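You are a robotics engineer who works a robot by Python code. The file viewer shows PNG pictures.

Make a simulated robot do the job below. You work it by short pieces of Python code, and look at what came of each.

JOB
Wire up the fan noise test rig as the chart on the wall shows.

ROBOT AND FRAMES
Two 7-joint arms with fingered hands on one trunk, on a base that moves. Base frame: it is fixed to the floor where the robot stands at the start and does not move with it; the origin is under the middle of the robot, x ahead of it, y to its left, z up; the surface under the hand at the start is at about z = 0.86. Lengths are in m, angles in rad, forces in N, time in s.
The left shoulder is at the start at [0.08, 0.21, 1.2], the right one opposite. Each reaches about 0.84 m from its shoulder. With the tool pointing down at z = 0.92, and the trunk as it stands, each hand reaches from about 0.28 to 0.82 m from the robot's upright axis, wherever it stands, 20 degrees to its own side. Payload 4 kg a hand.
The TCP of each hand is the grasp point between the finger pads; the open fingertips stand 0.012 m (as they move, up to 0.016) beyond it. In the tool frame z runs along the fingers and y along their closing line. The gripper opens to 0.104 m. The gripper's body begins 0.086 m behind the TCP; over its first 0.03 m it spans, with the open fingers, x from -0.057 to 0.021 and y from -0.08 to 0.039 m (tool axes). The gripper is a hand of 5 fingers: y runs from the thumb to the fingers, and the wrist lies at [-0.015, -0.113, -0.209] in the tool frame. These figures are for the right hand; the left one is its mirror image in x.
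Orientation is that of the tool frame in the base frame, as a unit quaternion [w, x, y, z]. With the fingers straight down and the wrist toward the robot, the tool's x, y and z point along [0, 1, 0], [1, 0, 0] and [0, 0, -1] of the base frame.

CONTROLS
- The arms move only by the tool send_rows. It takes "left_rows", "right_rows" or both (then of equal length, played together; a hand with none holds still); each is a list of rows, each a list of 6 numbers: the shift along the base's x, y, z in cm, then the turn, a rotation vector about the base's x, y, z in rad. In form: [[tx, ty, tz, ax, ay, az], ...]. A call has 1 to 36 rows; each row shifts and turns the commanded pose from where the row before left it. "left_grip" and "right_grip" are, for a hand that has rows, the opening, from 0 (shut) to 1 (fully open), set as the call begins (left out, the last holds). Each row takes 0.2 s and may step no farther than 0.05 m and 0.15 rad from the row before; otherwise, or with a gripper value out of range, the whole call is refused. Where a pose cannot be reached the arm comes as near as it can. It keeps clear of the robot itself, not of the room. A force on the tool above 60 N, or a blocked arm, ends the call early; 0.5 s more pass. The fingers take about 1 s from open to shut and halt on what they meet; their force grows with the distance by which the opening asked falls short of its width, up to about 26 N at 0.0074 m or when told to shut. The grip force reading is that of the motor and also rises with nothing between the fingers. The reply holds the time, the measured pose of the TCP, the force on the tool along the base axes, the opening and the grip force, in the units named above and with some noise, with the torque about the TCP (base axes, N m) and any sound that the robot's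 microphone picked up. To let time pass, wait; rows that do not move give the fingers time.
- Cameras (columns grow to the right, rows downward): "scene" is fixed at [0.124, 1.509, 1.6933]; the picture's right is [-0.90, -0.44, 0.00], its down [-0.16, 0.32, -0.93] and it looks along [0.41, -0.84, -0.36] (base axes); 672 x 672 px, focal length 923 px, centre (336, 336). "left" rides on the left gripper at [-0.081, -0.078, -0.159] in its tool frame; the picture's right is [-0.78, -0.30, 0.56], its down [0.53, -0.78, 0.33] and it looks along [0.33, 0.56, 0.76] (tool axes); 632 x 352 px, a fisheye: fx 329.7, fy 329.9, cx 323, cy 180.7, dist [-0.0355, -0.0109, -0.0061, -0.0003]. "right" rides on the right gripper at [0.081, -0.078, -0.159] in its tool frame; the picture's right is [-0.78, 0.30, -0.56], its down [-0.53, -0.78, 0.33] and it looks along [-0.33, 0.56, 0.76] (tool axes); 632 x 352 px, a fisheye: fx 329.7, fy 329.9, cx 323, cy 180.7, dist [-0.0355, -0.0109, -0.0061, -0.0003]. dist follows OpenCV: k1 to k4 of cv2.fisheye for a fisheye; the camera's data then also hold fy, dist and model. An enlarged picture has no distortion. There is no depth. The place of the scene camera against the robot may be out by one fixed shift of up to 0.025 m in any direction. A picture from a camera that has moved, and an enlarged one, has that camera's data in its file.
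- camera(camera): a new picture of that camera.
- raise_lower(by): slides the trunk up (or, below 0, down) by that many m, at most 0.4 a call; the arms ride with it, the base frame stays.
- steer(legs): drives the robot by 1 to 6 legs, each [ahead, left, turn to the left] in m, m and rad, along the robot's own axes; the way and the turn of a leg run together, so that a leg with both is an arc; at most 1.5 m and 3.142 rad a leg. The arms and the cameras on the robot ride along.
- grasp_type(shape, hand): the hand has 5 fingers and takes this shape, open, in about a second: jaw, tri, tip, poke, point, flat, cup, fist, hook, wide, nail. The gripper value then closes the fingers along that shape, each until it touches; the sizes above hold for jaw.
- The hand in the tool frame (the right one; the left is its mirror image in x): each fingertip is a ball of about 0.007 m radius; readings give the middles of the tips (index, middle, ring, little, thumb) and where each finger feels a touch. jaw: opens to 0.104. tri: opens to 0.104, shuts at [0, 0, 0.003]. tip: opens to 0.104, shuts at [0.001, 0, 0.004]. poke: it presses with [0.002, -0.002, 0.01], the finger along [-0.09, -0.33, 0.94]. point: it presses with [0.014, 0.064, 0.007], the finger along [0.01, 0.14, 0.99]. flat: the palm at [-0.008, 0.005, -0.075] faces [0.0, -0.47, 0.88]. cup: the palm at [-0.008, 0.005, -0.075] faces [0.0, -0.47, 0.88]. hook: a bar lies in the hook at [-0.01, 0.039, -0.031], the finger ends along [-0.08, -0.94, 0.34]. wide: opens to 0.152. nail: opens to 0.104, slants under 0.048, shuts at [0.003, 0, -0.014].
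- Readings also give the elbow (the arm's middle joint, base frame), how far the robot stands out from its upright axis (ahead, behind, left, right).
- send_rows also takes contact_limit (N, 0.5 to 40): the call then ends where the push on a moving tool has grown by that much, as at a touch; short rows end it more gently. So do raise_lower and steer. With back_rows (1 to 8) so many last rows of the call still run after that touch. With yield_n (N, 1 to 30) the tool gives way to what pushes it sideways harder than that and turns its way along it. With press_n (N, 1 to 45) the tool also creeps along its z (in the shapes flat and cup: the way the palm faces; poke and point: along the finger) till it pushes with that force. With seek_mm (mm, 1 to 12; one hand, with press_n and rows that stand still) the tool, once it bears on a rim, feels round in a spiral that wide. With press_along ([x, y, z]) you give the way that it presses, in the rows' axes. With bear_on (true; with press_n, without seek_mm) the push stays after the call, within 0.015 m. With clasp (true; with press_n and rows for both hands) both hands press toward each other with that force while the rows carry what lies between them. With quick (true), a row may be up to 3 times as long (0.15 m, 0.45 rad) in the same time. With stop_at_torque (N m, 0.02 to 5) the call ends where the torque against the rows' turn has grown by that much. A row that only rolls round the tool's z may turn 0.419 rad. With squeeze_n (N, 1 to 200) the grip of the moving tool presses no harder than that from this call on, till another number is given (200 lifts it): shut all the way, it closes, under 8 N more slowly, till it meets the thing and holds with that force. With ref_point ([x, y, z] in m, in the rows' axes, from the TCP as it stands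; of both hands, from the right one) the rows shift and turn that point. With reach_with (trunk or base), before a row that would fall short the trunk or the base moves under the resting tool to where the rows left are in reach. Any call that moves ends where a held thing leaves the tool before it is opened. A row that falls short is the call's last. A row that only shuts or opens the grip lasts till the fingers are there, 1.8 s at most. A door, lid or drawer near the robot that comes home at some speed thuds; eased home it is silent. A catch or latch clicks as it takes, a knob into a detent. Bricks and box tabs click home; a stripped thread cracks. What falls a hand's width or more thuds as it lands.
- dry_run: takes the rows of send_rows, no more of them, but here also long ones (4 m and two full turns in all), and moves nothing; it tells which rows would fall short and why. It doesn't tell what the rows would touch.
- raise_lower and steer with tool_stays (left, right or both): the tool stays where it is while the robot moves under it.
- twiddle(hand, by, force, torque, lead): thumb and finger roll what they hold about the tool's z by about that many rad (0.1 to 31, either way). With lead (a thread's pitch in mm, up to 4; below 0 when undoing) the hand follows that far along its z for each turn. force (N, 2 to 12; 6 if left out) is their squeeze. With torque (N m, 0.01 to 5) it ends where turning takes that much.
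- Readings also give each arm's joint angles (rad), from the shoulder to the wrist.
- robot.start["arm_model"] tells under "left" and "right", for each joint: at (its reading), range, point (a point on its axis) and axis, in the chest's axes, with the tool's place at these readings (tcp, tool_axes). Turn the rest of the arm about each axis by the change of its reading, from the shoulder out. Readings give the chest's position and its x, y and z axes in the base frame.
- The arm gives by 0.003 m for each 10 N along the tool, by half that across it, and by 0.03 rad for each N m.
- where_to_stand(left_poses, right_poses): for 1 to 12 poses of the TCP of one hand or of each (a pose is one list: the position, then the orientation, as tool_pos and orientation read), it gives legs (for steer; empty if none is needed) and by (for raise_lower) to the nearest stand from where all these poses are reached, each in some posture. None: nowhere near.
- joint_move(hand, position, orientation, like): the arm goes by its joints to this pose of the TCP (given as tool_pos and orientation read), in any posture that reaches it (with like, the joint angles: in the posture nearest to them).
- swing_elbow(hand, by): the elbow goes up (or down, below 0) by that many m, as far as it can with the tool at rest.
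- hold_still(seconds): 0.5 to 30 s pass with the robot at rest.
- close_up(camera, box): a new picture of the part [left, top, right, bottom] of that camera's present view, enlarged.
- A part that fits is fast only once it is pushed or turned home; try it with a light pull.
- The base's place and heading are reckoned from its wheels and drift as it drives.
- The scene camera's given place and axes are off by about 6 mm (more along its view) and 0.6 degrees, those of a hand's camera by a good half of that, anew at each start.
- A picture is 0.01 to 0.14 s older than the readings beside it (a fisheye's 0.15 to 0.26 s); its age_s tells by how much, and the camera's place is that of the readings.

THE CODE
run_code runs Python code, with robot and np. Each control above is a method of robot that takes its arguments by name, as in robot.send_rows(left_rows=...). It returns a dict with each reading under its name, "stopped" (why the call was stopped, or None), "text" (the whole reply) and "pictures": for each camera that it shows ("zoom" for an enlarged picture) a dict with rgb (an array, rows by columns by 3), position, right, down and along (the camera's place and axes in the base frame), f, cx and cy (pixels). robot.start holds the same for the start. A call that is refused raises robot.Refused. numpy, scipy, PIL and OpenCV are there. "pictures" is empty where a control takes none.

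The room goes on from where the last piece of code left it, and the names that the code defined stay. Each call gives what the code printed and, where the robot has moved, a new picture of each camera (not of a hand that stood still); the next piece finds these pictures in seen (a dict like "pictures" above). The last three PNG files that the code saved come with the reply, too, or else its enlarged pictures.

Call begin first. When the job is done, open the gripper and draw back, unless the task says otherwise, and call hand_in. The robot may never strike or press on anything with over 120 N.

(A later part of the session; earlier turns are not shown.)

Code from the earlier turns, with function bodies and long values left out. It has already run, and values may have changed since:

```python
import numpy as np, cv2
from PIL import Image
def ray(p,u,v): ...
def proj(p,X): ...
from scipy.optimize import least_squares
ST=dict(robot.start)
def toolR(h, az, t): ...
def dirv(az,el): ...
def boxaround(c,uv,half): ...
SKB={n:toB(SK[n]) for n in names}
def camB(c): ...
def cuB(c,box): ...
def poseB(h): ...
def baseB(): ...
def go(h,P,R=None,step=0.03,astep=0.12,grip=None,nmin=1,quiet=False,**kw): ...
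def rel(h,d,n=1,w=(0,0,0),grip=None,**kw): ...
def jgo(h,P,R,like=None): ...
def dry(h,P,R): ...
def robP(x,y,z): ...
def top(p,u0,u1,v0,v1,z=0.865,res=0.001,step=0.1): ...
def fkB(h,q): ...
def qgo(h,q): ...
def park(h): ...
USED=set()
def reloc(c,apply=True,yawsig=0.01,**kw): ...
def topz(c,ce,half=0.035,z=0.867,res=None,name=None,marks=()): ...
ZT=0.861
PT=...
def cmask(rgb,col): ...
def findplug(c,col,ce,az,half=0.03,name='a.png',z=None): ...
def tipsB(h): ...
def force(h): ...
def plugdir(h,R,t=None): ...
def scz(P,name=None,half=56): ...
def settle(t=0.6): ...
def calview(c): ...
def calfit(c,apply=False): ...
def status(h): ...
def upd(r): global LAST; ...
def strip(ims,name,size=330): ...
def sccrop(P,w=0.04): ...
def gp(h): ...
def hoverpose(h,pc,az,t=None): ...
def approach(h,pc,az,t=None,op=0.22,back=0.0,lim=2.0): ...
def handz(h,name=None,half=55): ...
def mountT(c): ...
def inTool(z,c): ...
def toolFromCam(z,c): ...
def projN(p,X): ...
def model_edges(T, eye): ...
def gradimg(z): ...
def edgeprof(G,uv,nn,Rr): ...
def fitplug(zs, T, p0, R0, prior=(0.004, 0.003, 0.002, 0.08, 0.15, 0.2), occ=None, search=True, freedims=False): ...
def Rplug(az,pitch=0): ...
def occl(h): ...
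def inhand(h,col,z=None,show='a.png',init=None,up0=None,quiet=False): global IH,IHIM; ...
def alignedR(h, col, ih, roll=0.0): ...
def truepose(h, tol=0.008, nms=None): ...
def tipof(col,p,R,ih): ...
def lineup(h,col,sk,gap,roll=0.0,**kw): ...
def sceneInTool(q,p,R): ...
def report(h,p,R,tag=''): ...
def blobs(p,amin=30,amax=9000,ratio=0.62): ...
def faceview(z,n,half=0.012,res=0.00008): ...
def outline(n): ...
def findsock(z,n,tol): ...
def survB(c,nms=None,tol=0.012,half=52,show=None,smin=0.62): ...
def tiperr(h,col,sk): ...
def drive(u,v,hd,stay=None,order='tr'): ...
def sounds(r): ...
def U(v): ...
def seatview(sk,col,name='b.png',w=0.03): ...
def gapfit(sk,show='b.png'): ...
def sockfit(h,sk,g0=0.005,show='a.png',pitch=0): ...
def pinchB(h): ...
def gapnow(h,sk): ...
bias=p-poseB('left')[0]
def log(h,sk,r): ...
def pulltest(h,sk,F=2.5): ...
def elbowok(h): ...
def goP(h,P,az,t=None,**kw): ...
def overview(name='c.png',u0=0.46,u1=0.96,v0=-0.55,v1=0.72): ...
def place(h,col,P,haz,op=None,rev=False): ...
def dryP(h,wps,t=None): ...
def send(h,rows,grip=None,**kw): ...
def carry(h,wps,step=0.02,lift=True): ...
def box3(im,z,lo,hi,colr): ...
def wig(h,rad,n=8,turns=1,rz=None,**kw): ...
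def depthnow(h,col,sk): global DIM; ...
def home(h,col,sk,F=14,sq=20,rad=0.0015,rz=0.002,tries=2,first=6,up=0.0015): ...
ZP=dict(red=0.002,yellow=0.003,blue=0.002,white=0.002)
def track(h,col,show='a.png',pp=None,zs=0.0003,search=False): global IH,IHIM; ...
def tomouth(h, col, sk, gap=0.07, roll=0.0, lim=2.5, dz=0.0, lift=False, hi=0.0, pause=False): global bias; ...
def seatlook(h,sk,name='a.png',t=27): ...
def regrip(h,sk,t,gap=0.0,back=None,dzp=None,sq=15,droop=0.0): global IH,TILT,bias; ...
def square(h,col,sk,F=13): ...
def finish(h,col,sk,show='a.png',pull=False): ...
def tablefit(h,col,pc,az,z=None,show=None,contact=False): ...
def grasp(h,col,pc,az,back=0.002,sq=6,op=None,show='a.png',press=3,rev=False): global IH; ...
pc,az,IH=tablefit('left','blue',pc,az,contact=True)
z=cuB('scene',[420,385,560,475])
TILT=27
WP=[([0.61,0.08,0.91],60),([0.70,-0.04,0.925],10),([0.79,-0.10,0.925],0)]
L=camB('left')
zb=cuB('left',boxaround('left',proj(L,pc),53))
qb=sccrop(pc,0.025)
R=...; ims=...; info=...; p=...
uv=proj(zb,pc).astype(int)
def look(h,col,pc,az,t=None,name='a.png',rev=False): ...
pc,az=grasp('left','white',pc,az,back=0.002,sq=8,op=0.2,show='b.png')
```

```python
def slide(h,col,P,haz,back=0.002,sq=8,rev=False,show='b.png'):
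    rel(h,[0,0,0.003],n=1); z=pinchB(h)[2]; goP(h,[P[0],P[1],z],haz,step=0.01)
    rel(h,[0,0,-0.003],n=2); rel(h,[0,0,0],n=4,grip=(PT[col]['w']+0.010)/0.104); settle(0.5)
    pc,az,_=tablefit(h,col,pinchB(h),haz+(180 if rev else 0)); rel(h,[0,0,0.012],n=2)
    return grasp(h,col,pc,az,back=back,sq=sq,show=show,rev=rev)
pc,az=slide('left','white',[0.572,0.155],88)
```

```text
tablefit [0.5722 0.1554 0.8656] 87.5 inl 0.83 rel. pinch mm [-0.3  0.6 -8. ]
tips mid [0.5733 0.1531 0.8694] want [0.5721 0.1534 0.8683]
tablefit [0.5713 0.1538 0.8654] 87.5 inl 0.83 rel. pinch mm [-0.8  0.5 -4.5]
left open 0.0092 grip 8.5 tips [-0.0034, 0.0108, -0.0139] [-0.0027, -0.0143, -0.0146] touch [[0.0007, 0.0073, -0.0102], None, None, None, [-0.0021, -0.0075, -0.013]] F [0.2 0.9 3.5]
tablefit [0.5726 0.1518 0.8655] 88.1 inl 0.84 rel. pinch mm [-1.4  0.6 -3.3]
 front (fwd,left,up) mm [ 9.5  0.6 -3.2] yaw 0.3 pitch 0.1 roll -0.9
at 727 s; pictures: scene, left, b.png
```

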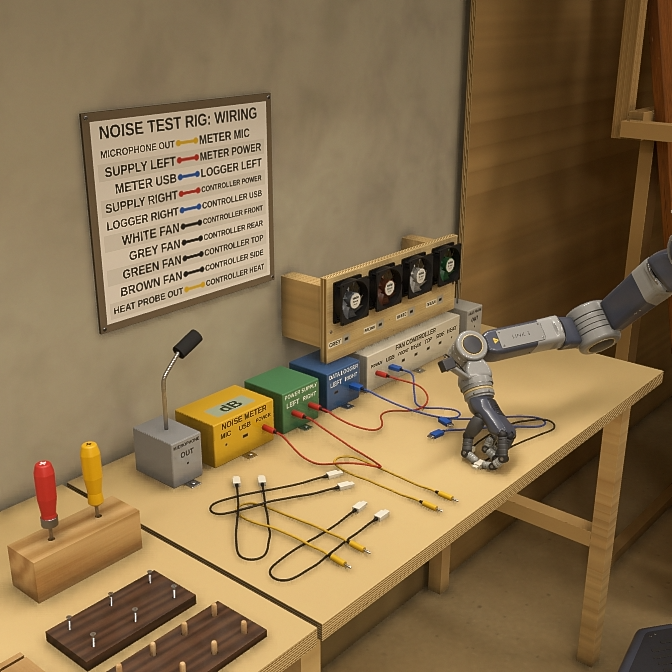

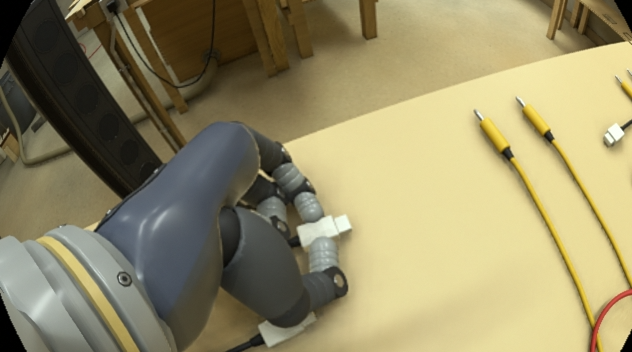

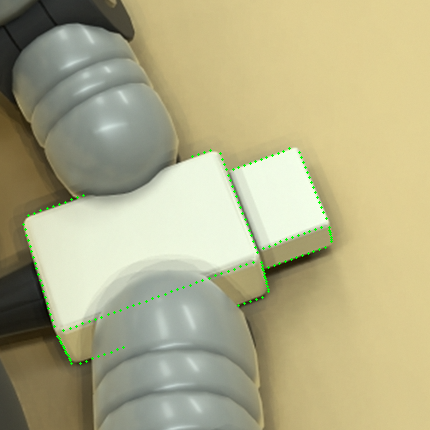

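```python
def grasp(h,col,pc,az,back=0.002,sq=6,op=None,show='a.png',press=3,rev=False,skip=False):
    global IH
    op=op or (PT[col]['w']+0.010)/0.104; haz=az+(180 if rev else 0); bk=-back if rev else back
    if not skip: approach(h,pc,haz,op=op,back=bk); elbowok(h)
    c2,a2,ih=tablefit(h,col,pc,az)
    Rt=toolR(h,0,TILT); e=Rt@(ih[0]-ih[1][:,0]*PT[col]['L']/2-gp(h)); e=np.array([e[0]-bk,e[1]-0.0005,0])
    if abs(e[0])>0.001 or abs(e[1])>0.002:
        e=Rplug(haz)@e; rel(h,[0,0,0.0015],n=1); rel(h,e,n=2); rel(h,[0,0,-0.0012],n=1)
    rel(h,[0,0,0],n=4,press_n=press,press_along=[0,0,-1])
    r=rel(h,[0,0,0],n=9,grip=0.0,squeeze_n=sq,press_n=press,press_along=[0,0,-1]); settle(0.5); status(h)
    c2,a2,IH=tablefit(h,col,c2,a2,show=show,contact=True); report(h,*IH); return c2,a2
def fine(h,col,sk,gap=0.014,show='b.png'):
    # returns tip - socket, from one picture that holds both
    settle(0.5); track(h,col,search=True,show=None); L=camB(h); z=cuB(h,boxaround(h,proj(L,SKB[sk]-[0.012,0,0]),53)); p,R=toolFromCam(z,h)
    z['position']=z['position']+(poseB(h)[0]+bias-p)*0.5; p,R=toolFromCam(z,h)
    uv,sc=findsock(z,sk,0.004); o,d=ray(z,*uv); tip=tipof(col,p,R,IH)
    X=o+d*(SKB[sk][2]-o[2])/d[2]; e=tip-X
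    im=z['rgb'].copy()
    for u in projN(z,X+outline(sk)[0][::2]): cv2.circle(im,(int(u[0]),int(u[1])),1,(255,0,0),-1)
    P,D,K=model_edges(PT[col],(R@IH[1]).T@(z['position']-p-R@IH[0]))
    for u in projN(z,p+R@IH[0]+P[::2]@(R@IH[1]).T): cv2.circle(im,(int(u[0]),int(u[1])),1,(0,200,0),-1)
    if show: Image.fromarray(im[100:530,60:600]).save(show)
    global LOS; LOS=d
    print('fine: tip-socket',(e*1000).round(1),'score %.2f'%sc,'socket shift',((X-SKB[sk])*1000).round(1)); return e,sc
rel('left',[0,0,0.0005],n=4,grip=0.23); settle(0.5)
pc,az=grasp('left','white',pc,az,back=0.003,sq=8,show=None,skip=True)
if carry('left',[([0.61,0.10,0.92],60),([0.70,-0.06,0.93],10),([0.79,-0.105,0.925],0)]):
    e=tomouth('left','white','cFRONT',hi=0.008,pause=True); Image.fromarray(IHIM).save('a.png')
    rel('left',[-0.014-e[0],-e[1],-e[2]],n=5); e,sc=fine('left','white','cFRONT')
```

```text
tablefit [0.5714 0.152  0.8654] 88.0 inl 0.81 rel. pinch mm [-1.3  0.5 -3.9]
left open 0.009 grip 8.3 tips [-0.0033, 0.0117, -0.013] [-0.0029, -0.014, -0.0147] touch [[-0.0003, 0.0069, -0.0095], None, None, None, [-0.0017, -0.008, -0.0134]] F [-0.1  0.7  2.8]
tablefit [0.5713 0.1516 0.8655] 87.7 inl 0.76 rel. pinch mm [ 1.6  0.4 -3.3]
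 front (fwd,left,up) mm [12.6  0.3 -3.3] yaw -0.0 pitch 0.2 roll -1.2
carried, opening 0.009
track inl 0.64 front (fwd,left,up) mm [12.6  0.3 -3.3] yaw -0.0 pitch 0.2 roll -1.2
truepose ['lL', 'cFRONT', 'cREAR', 'cTOP', 'BROWN'] shift mm [ 0.  -0.4 -1.1] vs tcp reading [-0.8 -1.2 -1.4] maxres 0.84
tip-socket mm [-70.4   0.3   7.6] axis [ 1.    -0.001  0.002] open 0.009
track inl 0.61 front (fwd,left,up) mm [12.6  0.3 -3.3] yaw -0.0 pitch 0.2 roll -1.2
fine: tip-socket [-13.5   0.1   0.1] score 0.93 socket shift [-0.5  0.2  0. ]
at 746 s; pictures: scene, left, a.png, b.png
```

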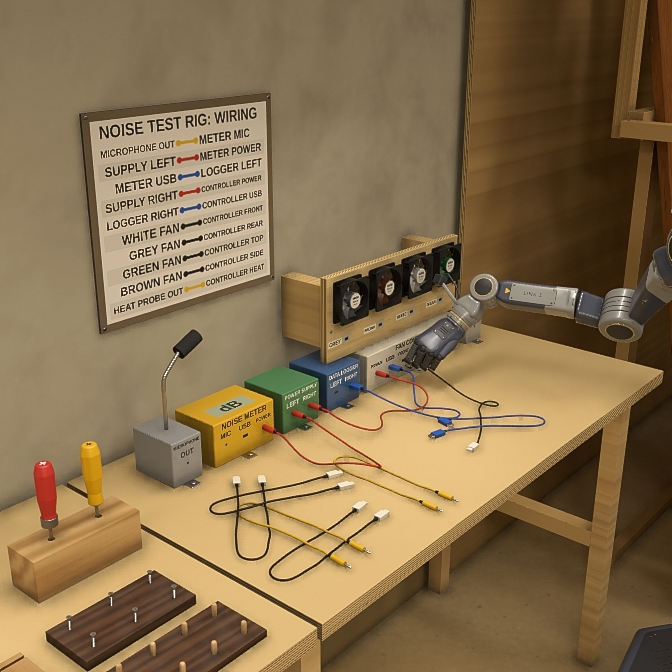

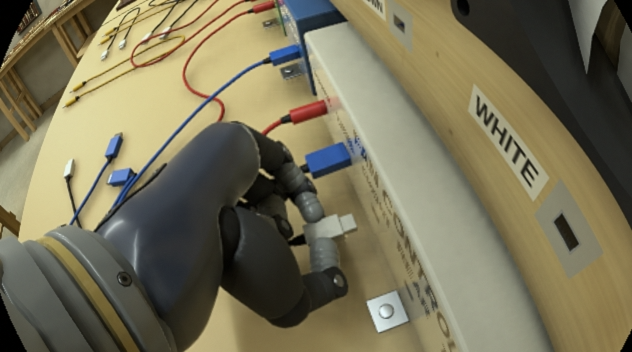

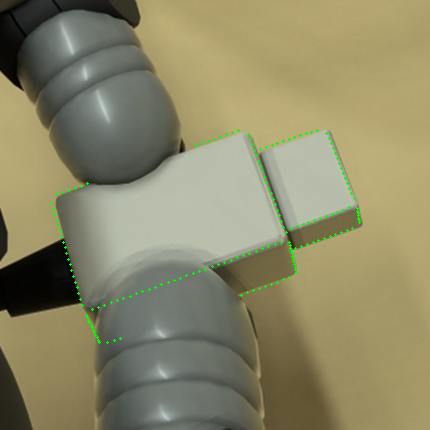

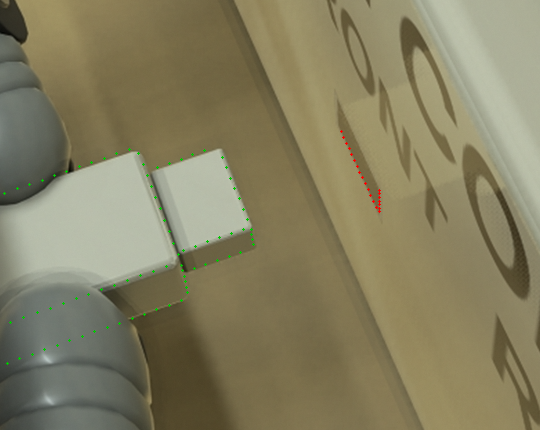

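```python
_ls=least_squares
def least_squares(f,x0,**kw):
    x0=np.array(x0,float)
    if 'bounds' in kw or 'args' in kw: return _ls(f,x0,**kw)
    s=_ls(lambda y:f(x0+y),np.zeros_like(x0),**kw); s.x=s.x+x0; return s
e,sc=fine('left','white','cFRONT')
rel('left',[-0.003-e[0],-e[1],-e[2]],n=3)
r=rel('left',[0.008,0,0],n=8,contact_limit=2.0); settle(0.5); print(force('left'),depthnow('left','white','cFRONT')); handz('left','c.png',53);
```

```text
track inl 0.90 front (fwd,left,up) mm [12.8  0.3 -3.5] yaw -1.3 pitch 1.8 roll -2.7
fine: tip-socket [-13.4  -0.    0.1] score 0.93 socket shift [-0.6  0.2  0. ]
[-0.4123 -0.0007 -0.5   ] (np.float64(6.839962859524817), 0.782608695652174)
at 750 s; pictures: scene, left, b.png, c.png
```

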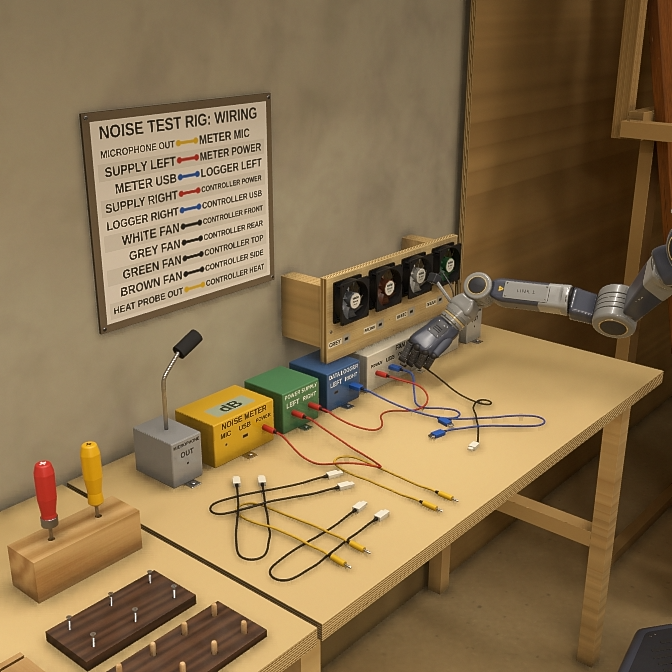

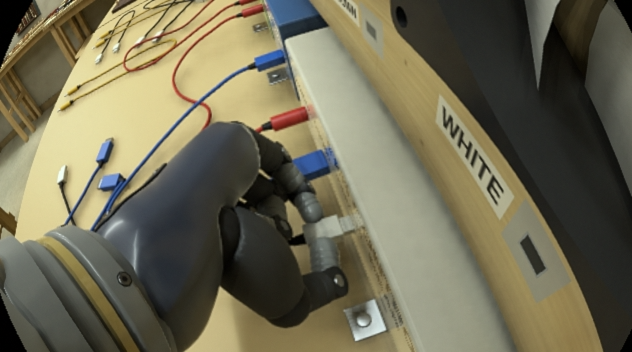

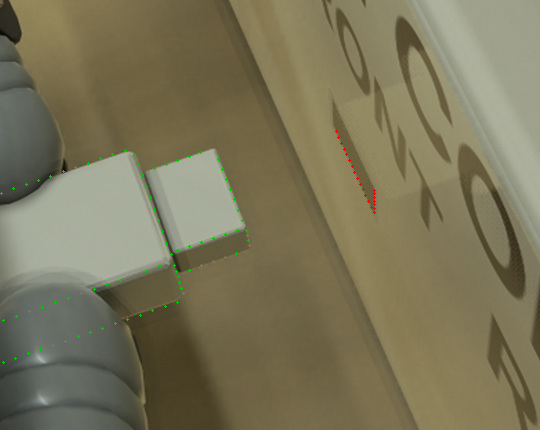

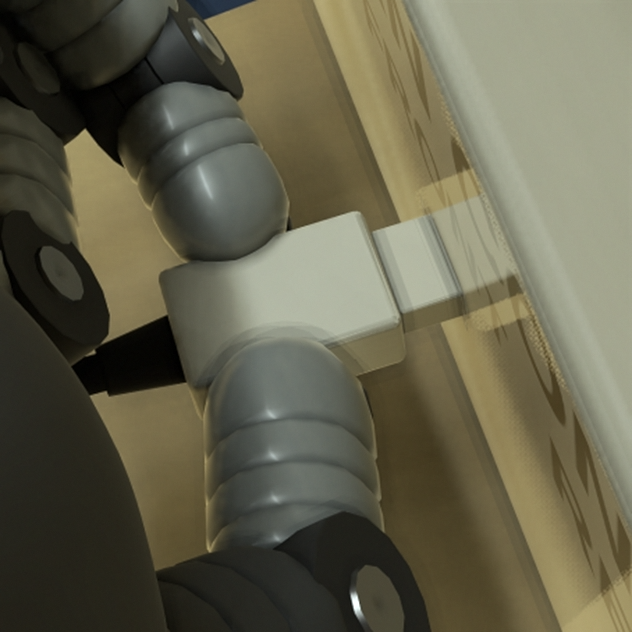

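```python
ZP['white']=0.0034
ok=home('left','white','cFRONT',up=0.0,rad=0.001,rz=0.0012)
if ok: finish('left','white','cFRONT')
else: handz('left','b.png',53); seatview('cFRONT','white','c.png')
```

```text
pinch [-17.3   0.9   2.9] gap 4.3 (0.65) F [-4.3  1.2  0.3] op 0.0079 g 20.0 [] 
pinch [-12.8   0.8   4.3] gap 1.9 (0.74) F [-12.9   1.7   0.3] op 0.008 g 20.5 [] 
pinch [-11.6   0.    2.7] gap 0.3 (0.65) F [-12.    1.1   0.3] op 0.0085 g 20.2 ['heard: snap'] 
square [-11.3   0.2   2.6] [-13.   -0.4  -0.5] gap 0.1
cFRONT gap mm 0.1 score 2.7
at 768 s; pictures: scene, left, a.png
```

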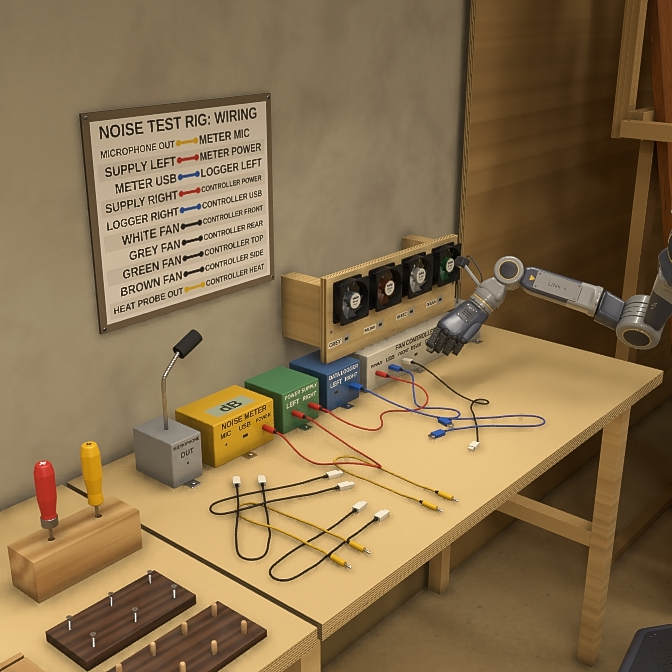

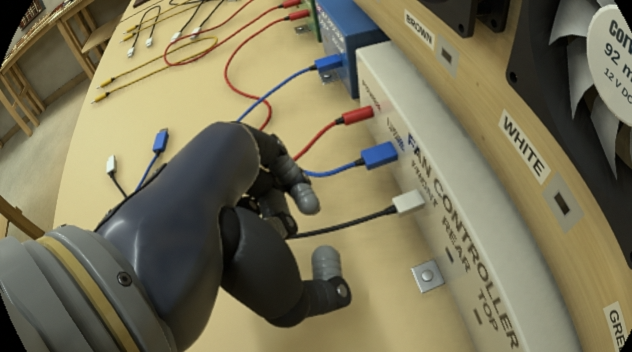

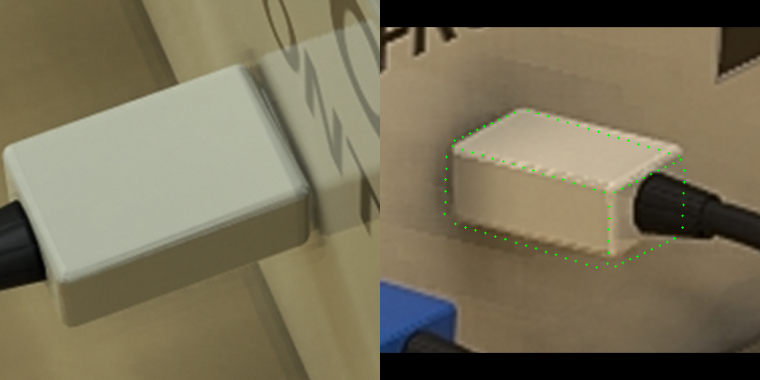

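```python
TILT=27
dryP('left',[([0.72,-0.05,0.96],30),([0.70,0.05,0.93],88),([0.708,0.10,0.868],88),([0.73,0.16,0.92],60)])
goP('left',[0.72,-0.05,0.96],30)
pc,az=look('left','blue',[0.708,0.10],88); print(ST['left_joint angles'])
```

```text
9 every row is in reach
blue centre [0.7048 0.0986] az 78.25 len 0.0289 wid 0.019
look fit [0.7053 0.0982 0.865 ] 77.9 inl 0.80
[0.546, 1.065, 1.136, 0.749, -1.649, -1.77, 2.632]
at 773 s; pictures: scene, left, a.png
```

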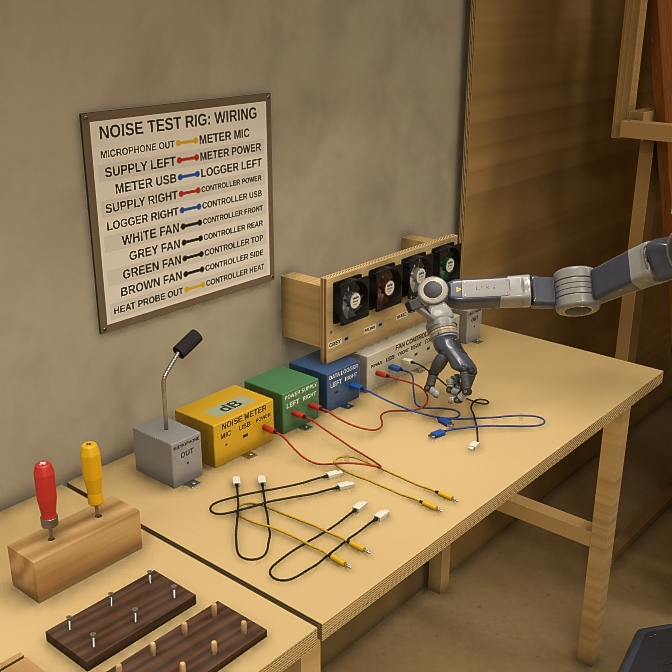

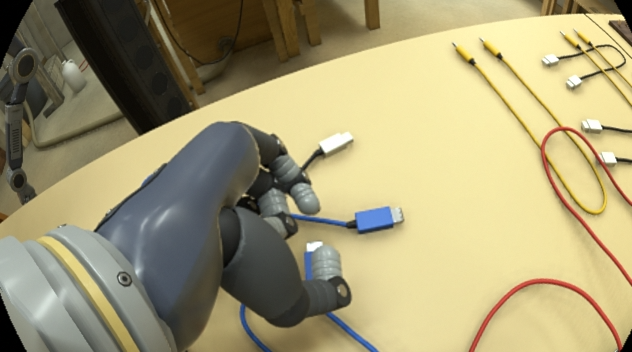

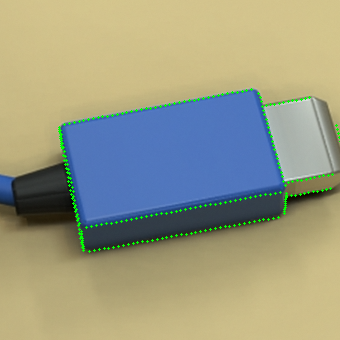

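```python
pc,az=grasp('left','blue',pc,az,back=0.003,sq=8,show=None)
ims=[]
if IH and carry('left',[([0.72,0.14,0.93],30),([0.73,0.16,0.95],0)]):
    ims.append(cuB('scene',[400,350,570,490]))
    drive(0.16,-0.12,-35,stay='left'); goP('left',[0.76,0.26,0.95],0,step=0.015); status('left'); ims.append(cuB('scene',[400,350,570,490]))
    strip(ims,'a.png',500)
```

```text
tips mid [0.7045 0.0942 0.8692] want [0.7047 0.0953 0.8683]
tablefit [0.7046 0.097  0.8654] 78.9 inl 0.76 rel. pinch mm [ 2.6  1.1 -4.8]
left open 0.0107 grip 8.2 tips [-0.003, 0.0127, -0.0135] [-0.0033, -0.0151, -0.0157] touch [[-0.0003, 0.0085, -0.0109], None, None, None, [-0.0008, -0.0097, -0.0118]] F [-0.4 -0.3  2.3]
tablefit [0.7054 0.0975 0.8651] 78.3 inl 0.85 rel. pinch mm [ 3.   0.9 -3.7]
 front (fwd,left,up) mm [17.   1.1 -3.8] yaw 0.4 pitch -0.5 roll -0.8
carried, opening 0.0103
base [  0.1607  -0.1238 -35.7143] None
left open 0.0103 grip 3.3 tips [-0.003, 0.0127, -0.0135] [-0.0033, -0.0151, -0.0157] touch [[-0.0027, 0.0069, -0.0115], None, None, None, [-0.0016, -0.0085, -0.0136]] F [0.8 0.8 0.5]
at 795 s; pictures: scene, right, left, a.png
```

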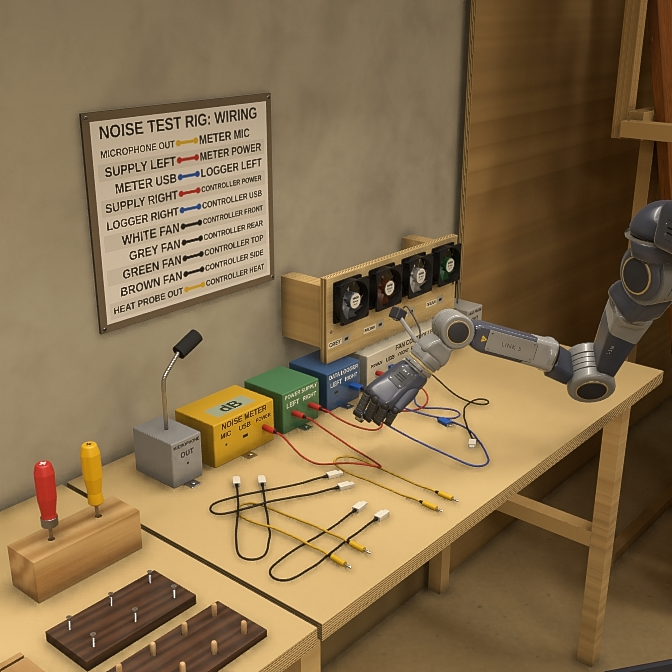

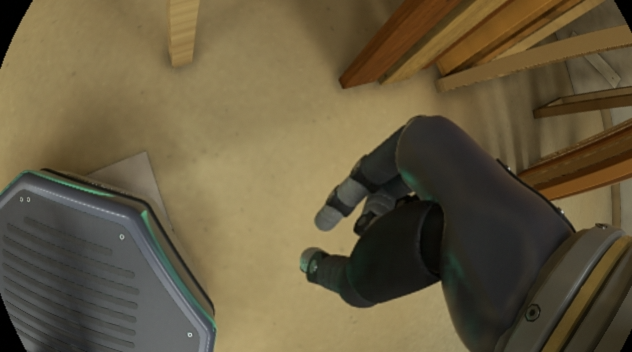

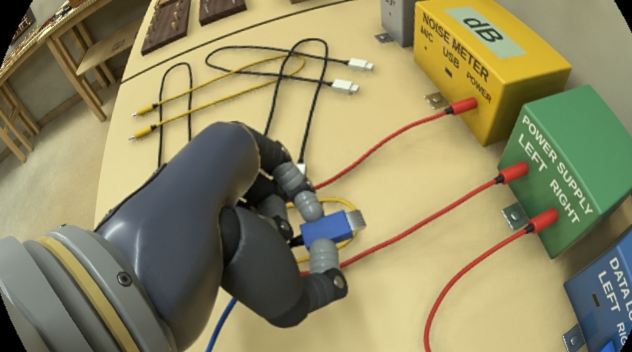

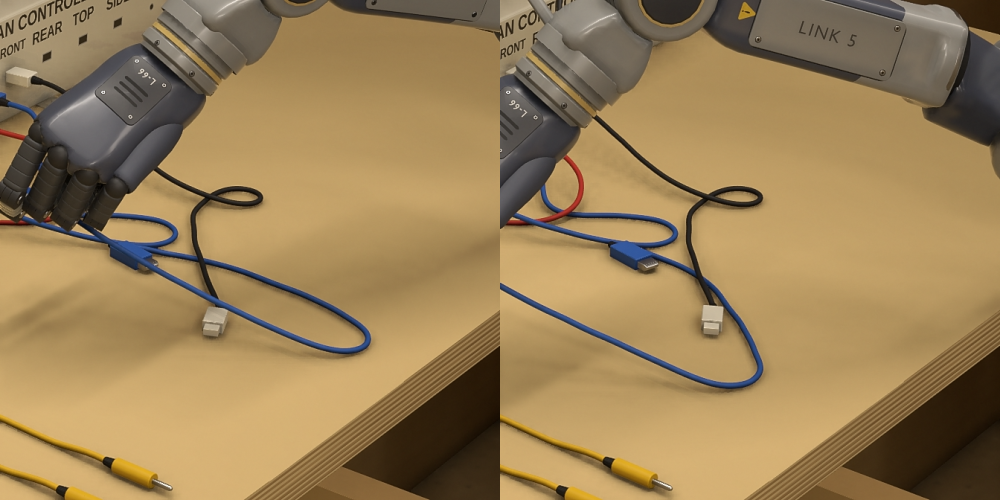

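```python
drive(0.16,0.14,-35,stay='left'); goP('left',[0.80,0.406,0.935],0,step=0.015); settle(); reloc('left',tol=0.02)
tomouth('left','blue','mUSB',hi=0.005); Image.fromarray(IHIM).save('a.png'); settle(0.5); handz('left','b.png',70); print(depthnow('left','blue','mUSB'))
```

```text
base [  0.158    0.1348 -35.7143] None
reloc ['mic', 'mMIC', 'mUSB'] du,dv mm [ 4.6 -5.6] yaw deg -0.23 dz 0.4 maxres mm 0.15
track inl 0.89 front (fwd,left,up) mm [17.4  0.8 -4. ] yaw 0.7 pitch 0.3 roll -1.5
truepose ['mic', 'mMIC', 'mUSB'] shift mm [1.1 0.3 0.1] vs tcp reading [1.6 0.3 0.1] maxres 0.08
tip-socket mm [-69.3  -2.2   5.1] axis [1.    0.008 0.011] open 0.0103
at mouth [ 3.   1.5 -0.2] [-0.  -0.2 -0.6] []
(np.float64(7.25644462998587), 0.9005847953216374)
at 811 s; pictures: scene, right, left, a.png, b.png
```

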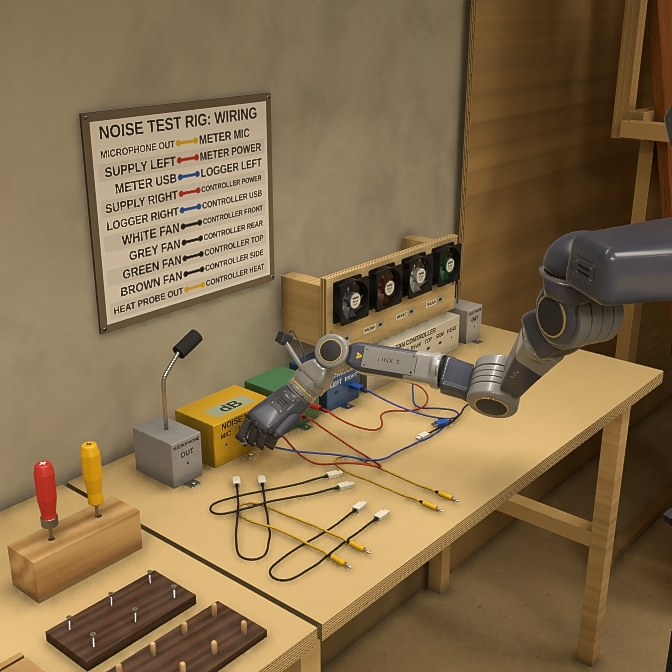

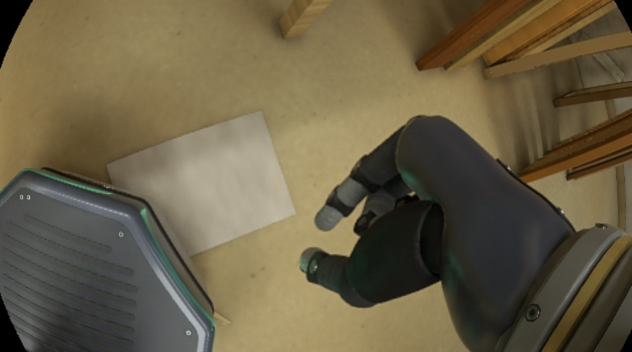

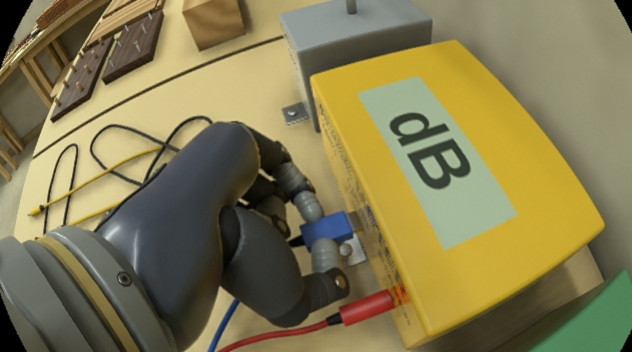

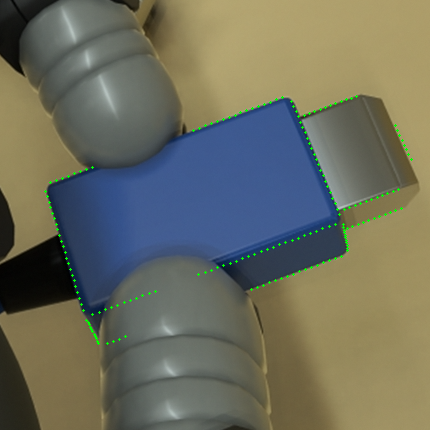

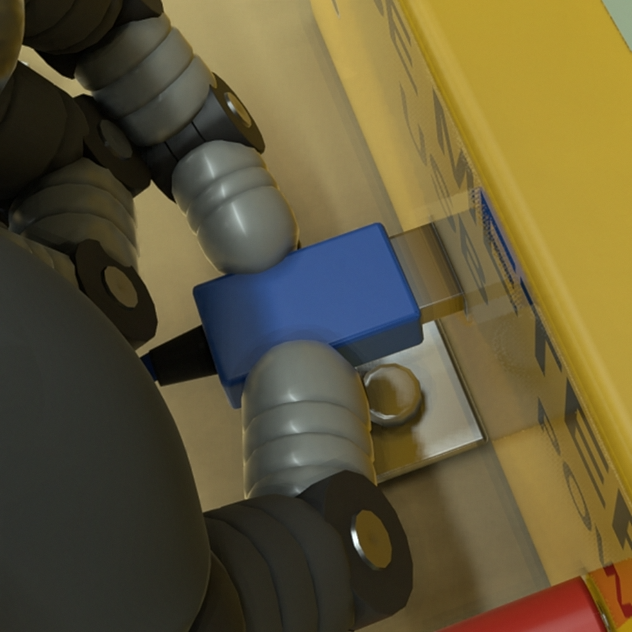

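```python
def finish(h,col,sk,show='a.png',pull=False,op=0.006):
    square(h,col,sk)
    if pull: pulltest(h,sk,2.0)
    rel(h,[0,0,0],n=4,grip=(PT[col]['w']+op)/0.104); rel(h,[-0.008,0,0.028],n=3); USED.add(sk)
    a=seatlook(h,sk,None,t=max(TILT,27))
    rel(h,[-0.04,0,0.02],n=3); settle(0.5); g=gapfit(sk,show='_g.png')
    b=np.array(Image.open('_g.png')); b=np.pad(b,((30,30),(0,0),(0,0)))
    import os; os.remove('_g.png')
    strip([a,b],show,330); return g
def topcam(h,ce,half=0.15,name='b.png',res=0.0005):
    L=camB(h); d=np.linalg.norm(np.array([ce[0],ce[1],0.865])-L['position']); z=cuB(h,boxaround(h,proj(L,[ce[0],ce[1],0.865]),int(min(170,half/d*330*1.3))))
    Image.fromarray(top(z,ce[0]-half,ce[0]+half,ce[1]-half*1.2,ce[1]+half*1.2,res=res,step=0.05)).save(name)
ok=home('left','blue','mUSB',up=0.0003,rad=0.0012,rz=0.0015)
if ok:
    finish('left','blue','mUSB'); goP('left',[0.60,0.12,1.0],-20); settle(); topcam('left',[0.73,0.08])
    z=cuB('scene',[380,370,510,470]); Image.fromarray(z['rgb'][80:590]).save('c.png')
else: handz('left','b.png',70); seatview('mUSB','blue','c.png')
```

```text
pinch [-21.    1.8   3.9] gap 4.9 (0.90) F [-3.5 -0.4 -0.8] op 0.0092 g 19.4 [] 
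pinch [-14.2   0.5   3.8] gap -0.3 (0.82) F [-14.   -1.5   0.4] op 0.0096 g 20.5 ['heard: snap'] 
square [-13.3   0.    4. ] [-13.4  -0.5   0.6] gap 0.1
mUSB gap mm 0.3 score 3.4
at 831 s; pictures: scene, left, a.png, b.png, c.png
```

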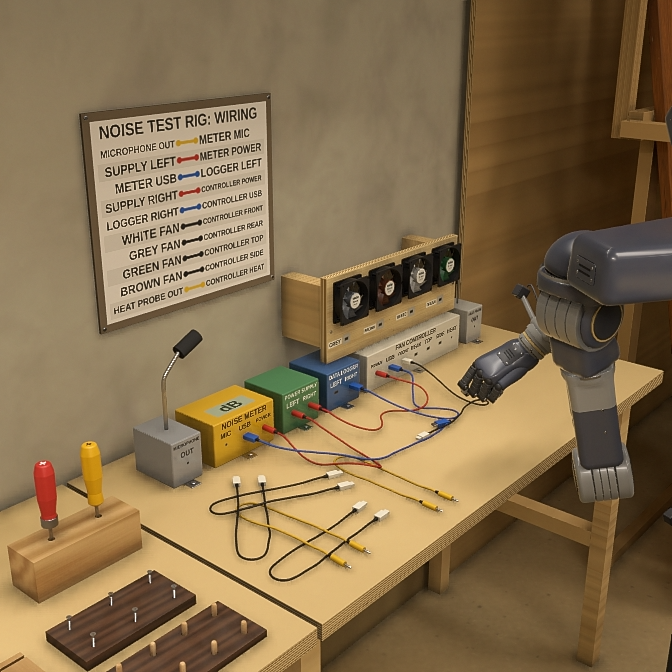

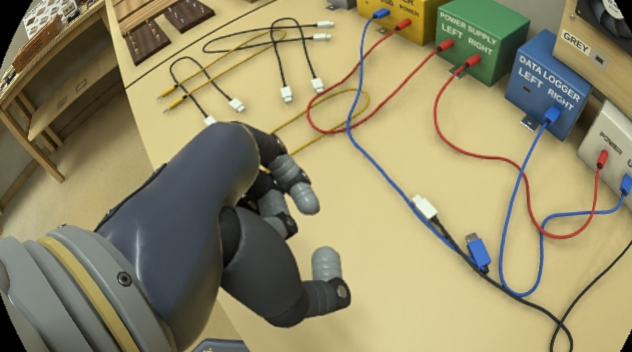

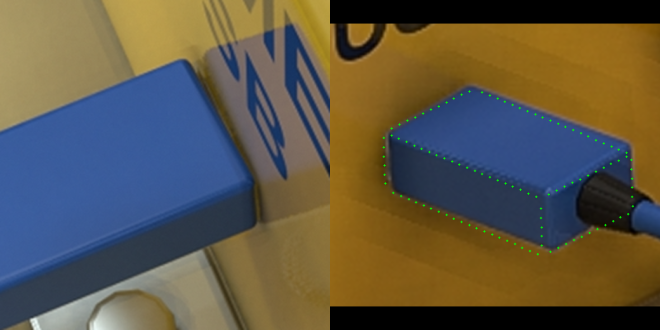

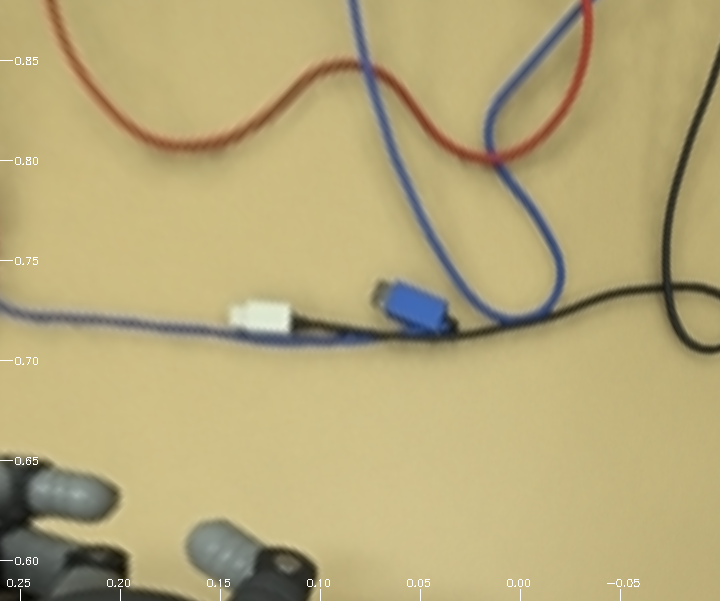

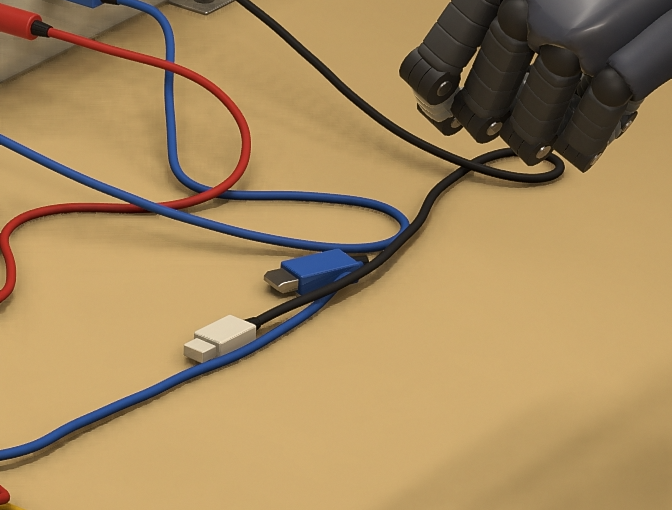

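```python
goP('left',[0.64,0.10,0.99],-60,t=15); drive(0.16,-0.22,-35,stay='left')
goP('left',[0.74,-0.14,0.97],-10,t=27); settle(); reloc('left',tol=0.02)
TILT=12; goP('left',[0.72,0.10,0.96],-70)
pc,az=look('left','white',[0.722,0.125],90,rev=True); print(ST['left_joint angles'])
pc,az=grasp('left','white',pc,az,back=0.0,sq=8,rev=True,op=0.21,show='b.png')
```

```text
base [  0.1618  -0.2105 -35.1438] None
reloc ['cREAR', 'cTOP', 'cSIDE', 'BROWN', 'WHITE'] du,dv mm [-2.8  4.2] yaw deg 0.14 dz 1.5 maxres mm 0.21
go: off by [ 0.0023  0.0032 -0.0021] 0.005
white centre [0.7259 0.1296] az 85.5 len 0.0307 wid 0.0159
look fit [0.7247 0.1255 0.8655] 85.2 inl 0.90
[0.942, 0.698, 0.941, 1.4, 0.115, -1.756, -1.056]
tips mid [0.725  0.1252 0.87  ] want [0.7247 0.1255 0.8683]
tablefit [0.726  0.1261 0.8656] 85.4 inl 0.60 rel. pinch mm [ 2.1  0.4 -6.5]
left open 0.0121 grip 7.8 tips [-0.0026, 0.013, -0.0139] [-0.0026, -0.0128, -0.0158] touch [[0.0003, 0.0085, -0.0106], None, None, None, [-0.0023, -0.0055, -0.0153]] F [0.2 0.  2.7]
tablefit [0.7281 0.1263 0.8655] 83.9 inl 0.75 rel. pinch mm [ 0.2 -3.3 -3.3]
 front (fwd,left,up) mm [-11.1   3.5  -3.1] yaw 179.0 pitch 0.6 roll -0.4
at 860 s; pictures: scene, right, left, a.png, b.png
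```

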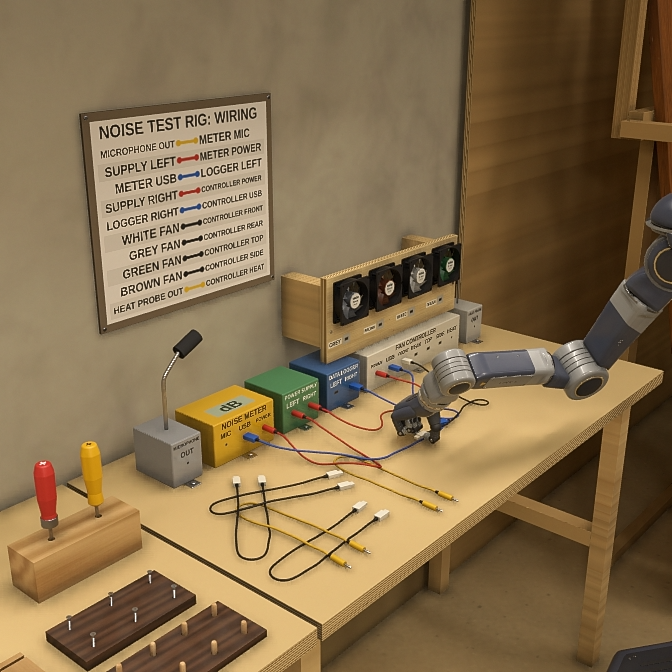

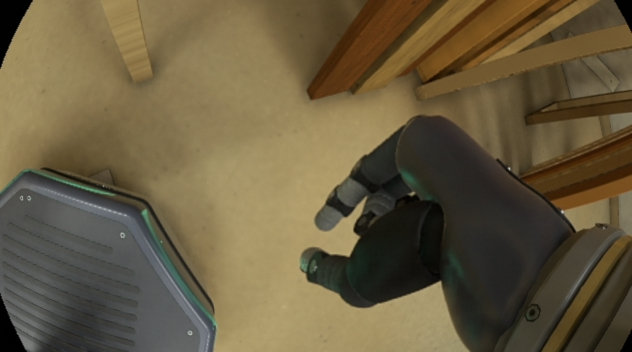

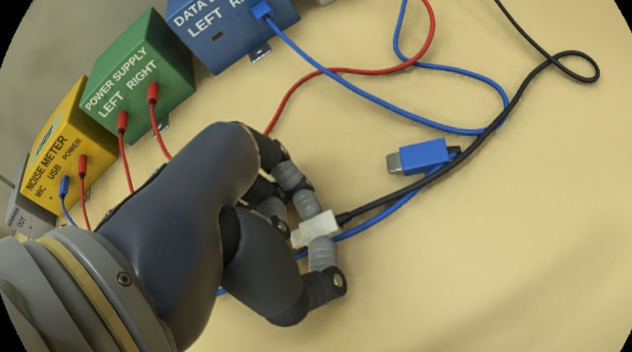

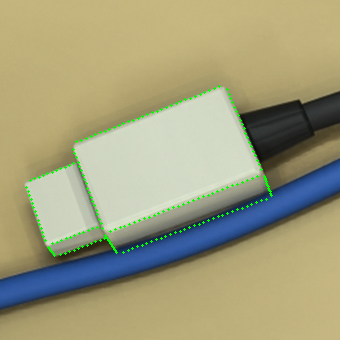

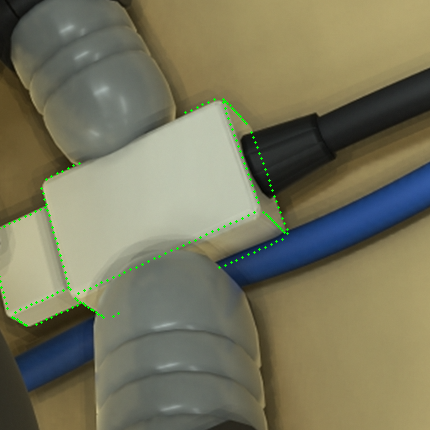

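```python
import inspect
L=camB('left'); z=cuB('left',boxaround('left',proj(L,pinchB('left')),80)); Image.fromarray(z['rgb']).save('a.png'); Image.fromarray(L['rgb']).save('b.png'); overview('c.png'); status('left')
```

```text
left open 0.0121 grip 7.8 tips [-0.0026, 0.013, -0.0139] [-0.0026, -0.0128, -0.0158] touch [[0.0003, 0.0085, -0.0106], None, None, None, [-0.0023, -0.0055, -0.0153]] F [0.2 0.  2.7]
at 860 s; pictures: a.png, b.png, c.png
```

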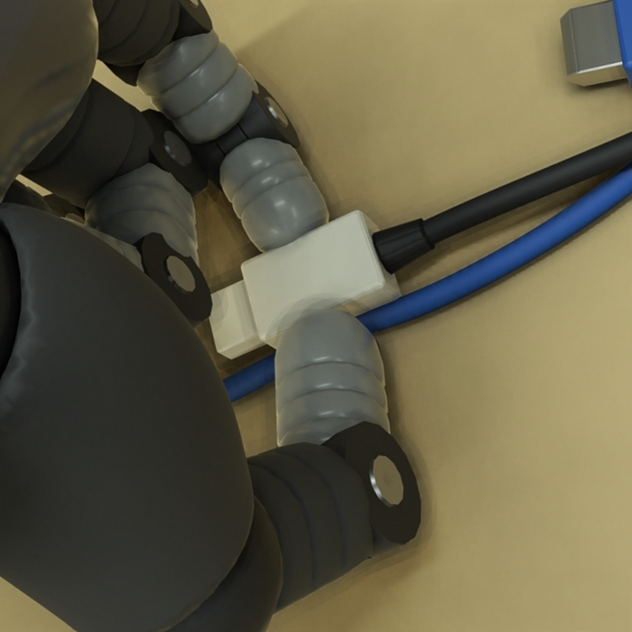

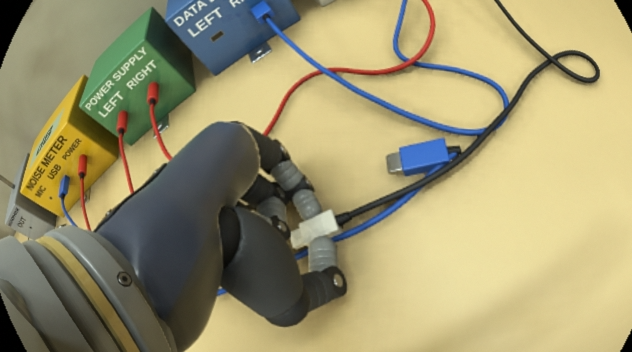

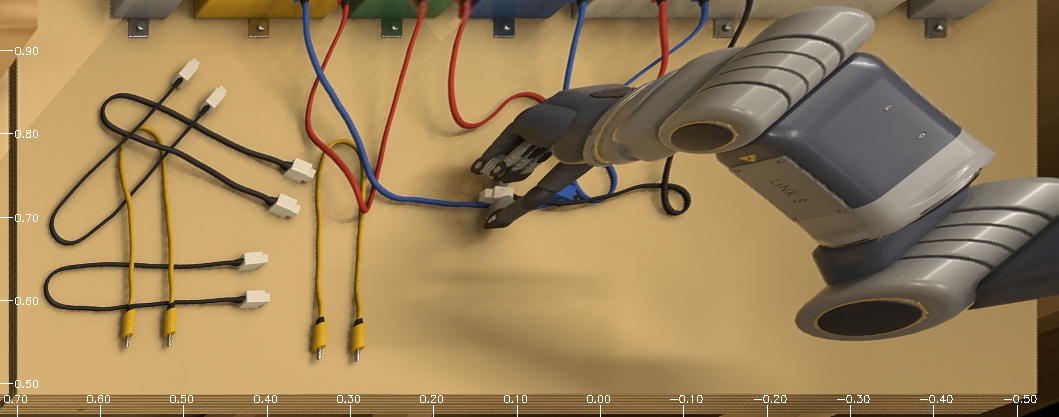

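```python
h='left'
rel(h,[0,0,0],n=4,grip=0.023/0.104); rel(h,[0,0,0.0045],n=2); settle(0.4)
rel(h,[0,0,0],n=8,grip=0.0,squeeze_n=8); settle(0.5); status(h); print(pinchB(h))
L=camB('left'); z=cuB('left',boxaround('left',proj(L,pinchB('left')),70)); Image.fromarray(z['rgb']).save('a.png')
```

```text
Traceback (most recent call last):
  File "code120", line 2, in <module>
    rel(h,[0,0,0],n=4,grip=0.023/0.104); rel(h,[0,0,0.0045],n=2); settle(0.4)
                                                                  ~~~~~~^^^^^
  File "code37", line 3, in settle
    def settle(t=0.6): return upd(robot.hold_still(seconds=t))
                                  ~~~~~~~~~~~~~~~~^^^^^^^^^^^
Refused: 0.4 is not a number from 0.5 to 30
at 862 s; pictures: scene, left
```

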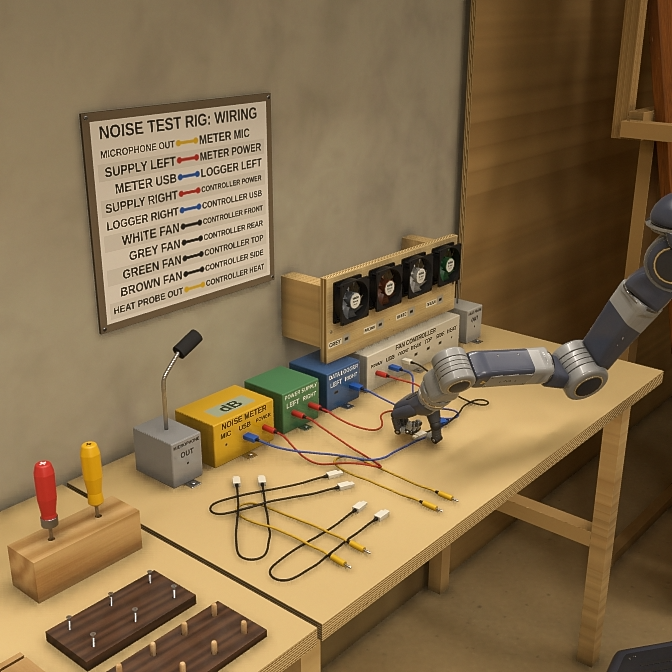

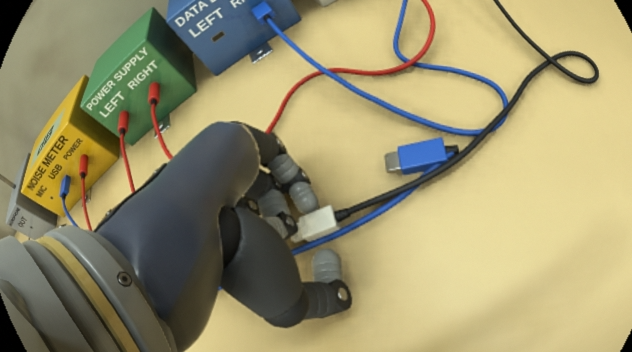

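```python
settle(0.5); print(pinchB(h))
pc,az,_=tablefit(h,'white',pinchB(h),84)
rel(h,[0,0,0],n=8,grip=0.0,squeeze_n=8); settle(0.5); status(h); print(pinchB(h))
L=camB('left'); z=cuB('left',boxaround('left',proj(L,pinchB('left')),70)); Image.fromarray(z['rgb']).save('a.png')
```

```text
[0.7245 0.127  0.8711]
tablefit [0.7265 0.1272 0.8654] 82.7 inl 0.66 rel. pinch mm [ 0.6 -2.3 -6.7]
left open 0.009 grip 7.3 tips [-0.0029, 0.0108, -0.0134] [-0.0026, -0.014, -0.0157] touch [[-0.0008, 0.0055, -0.0086], None, None, None, [-0.001, -0.0086, -0.0101]] F [ 0.7  0.3 -0.1]
[0.7245 0.127  0.871 ]
at 866 s; pictures: scene, left, a.png
```

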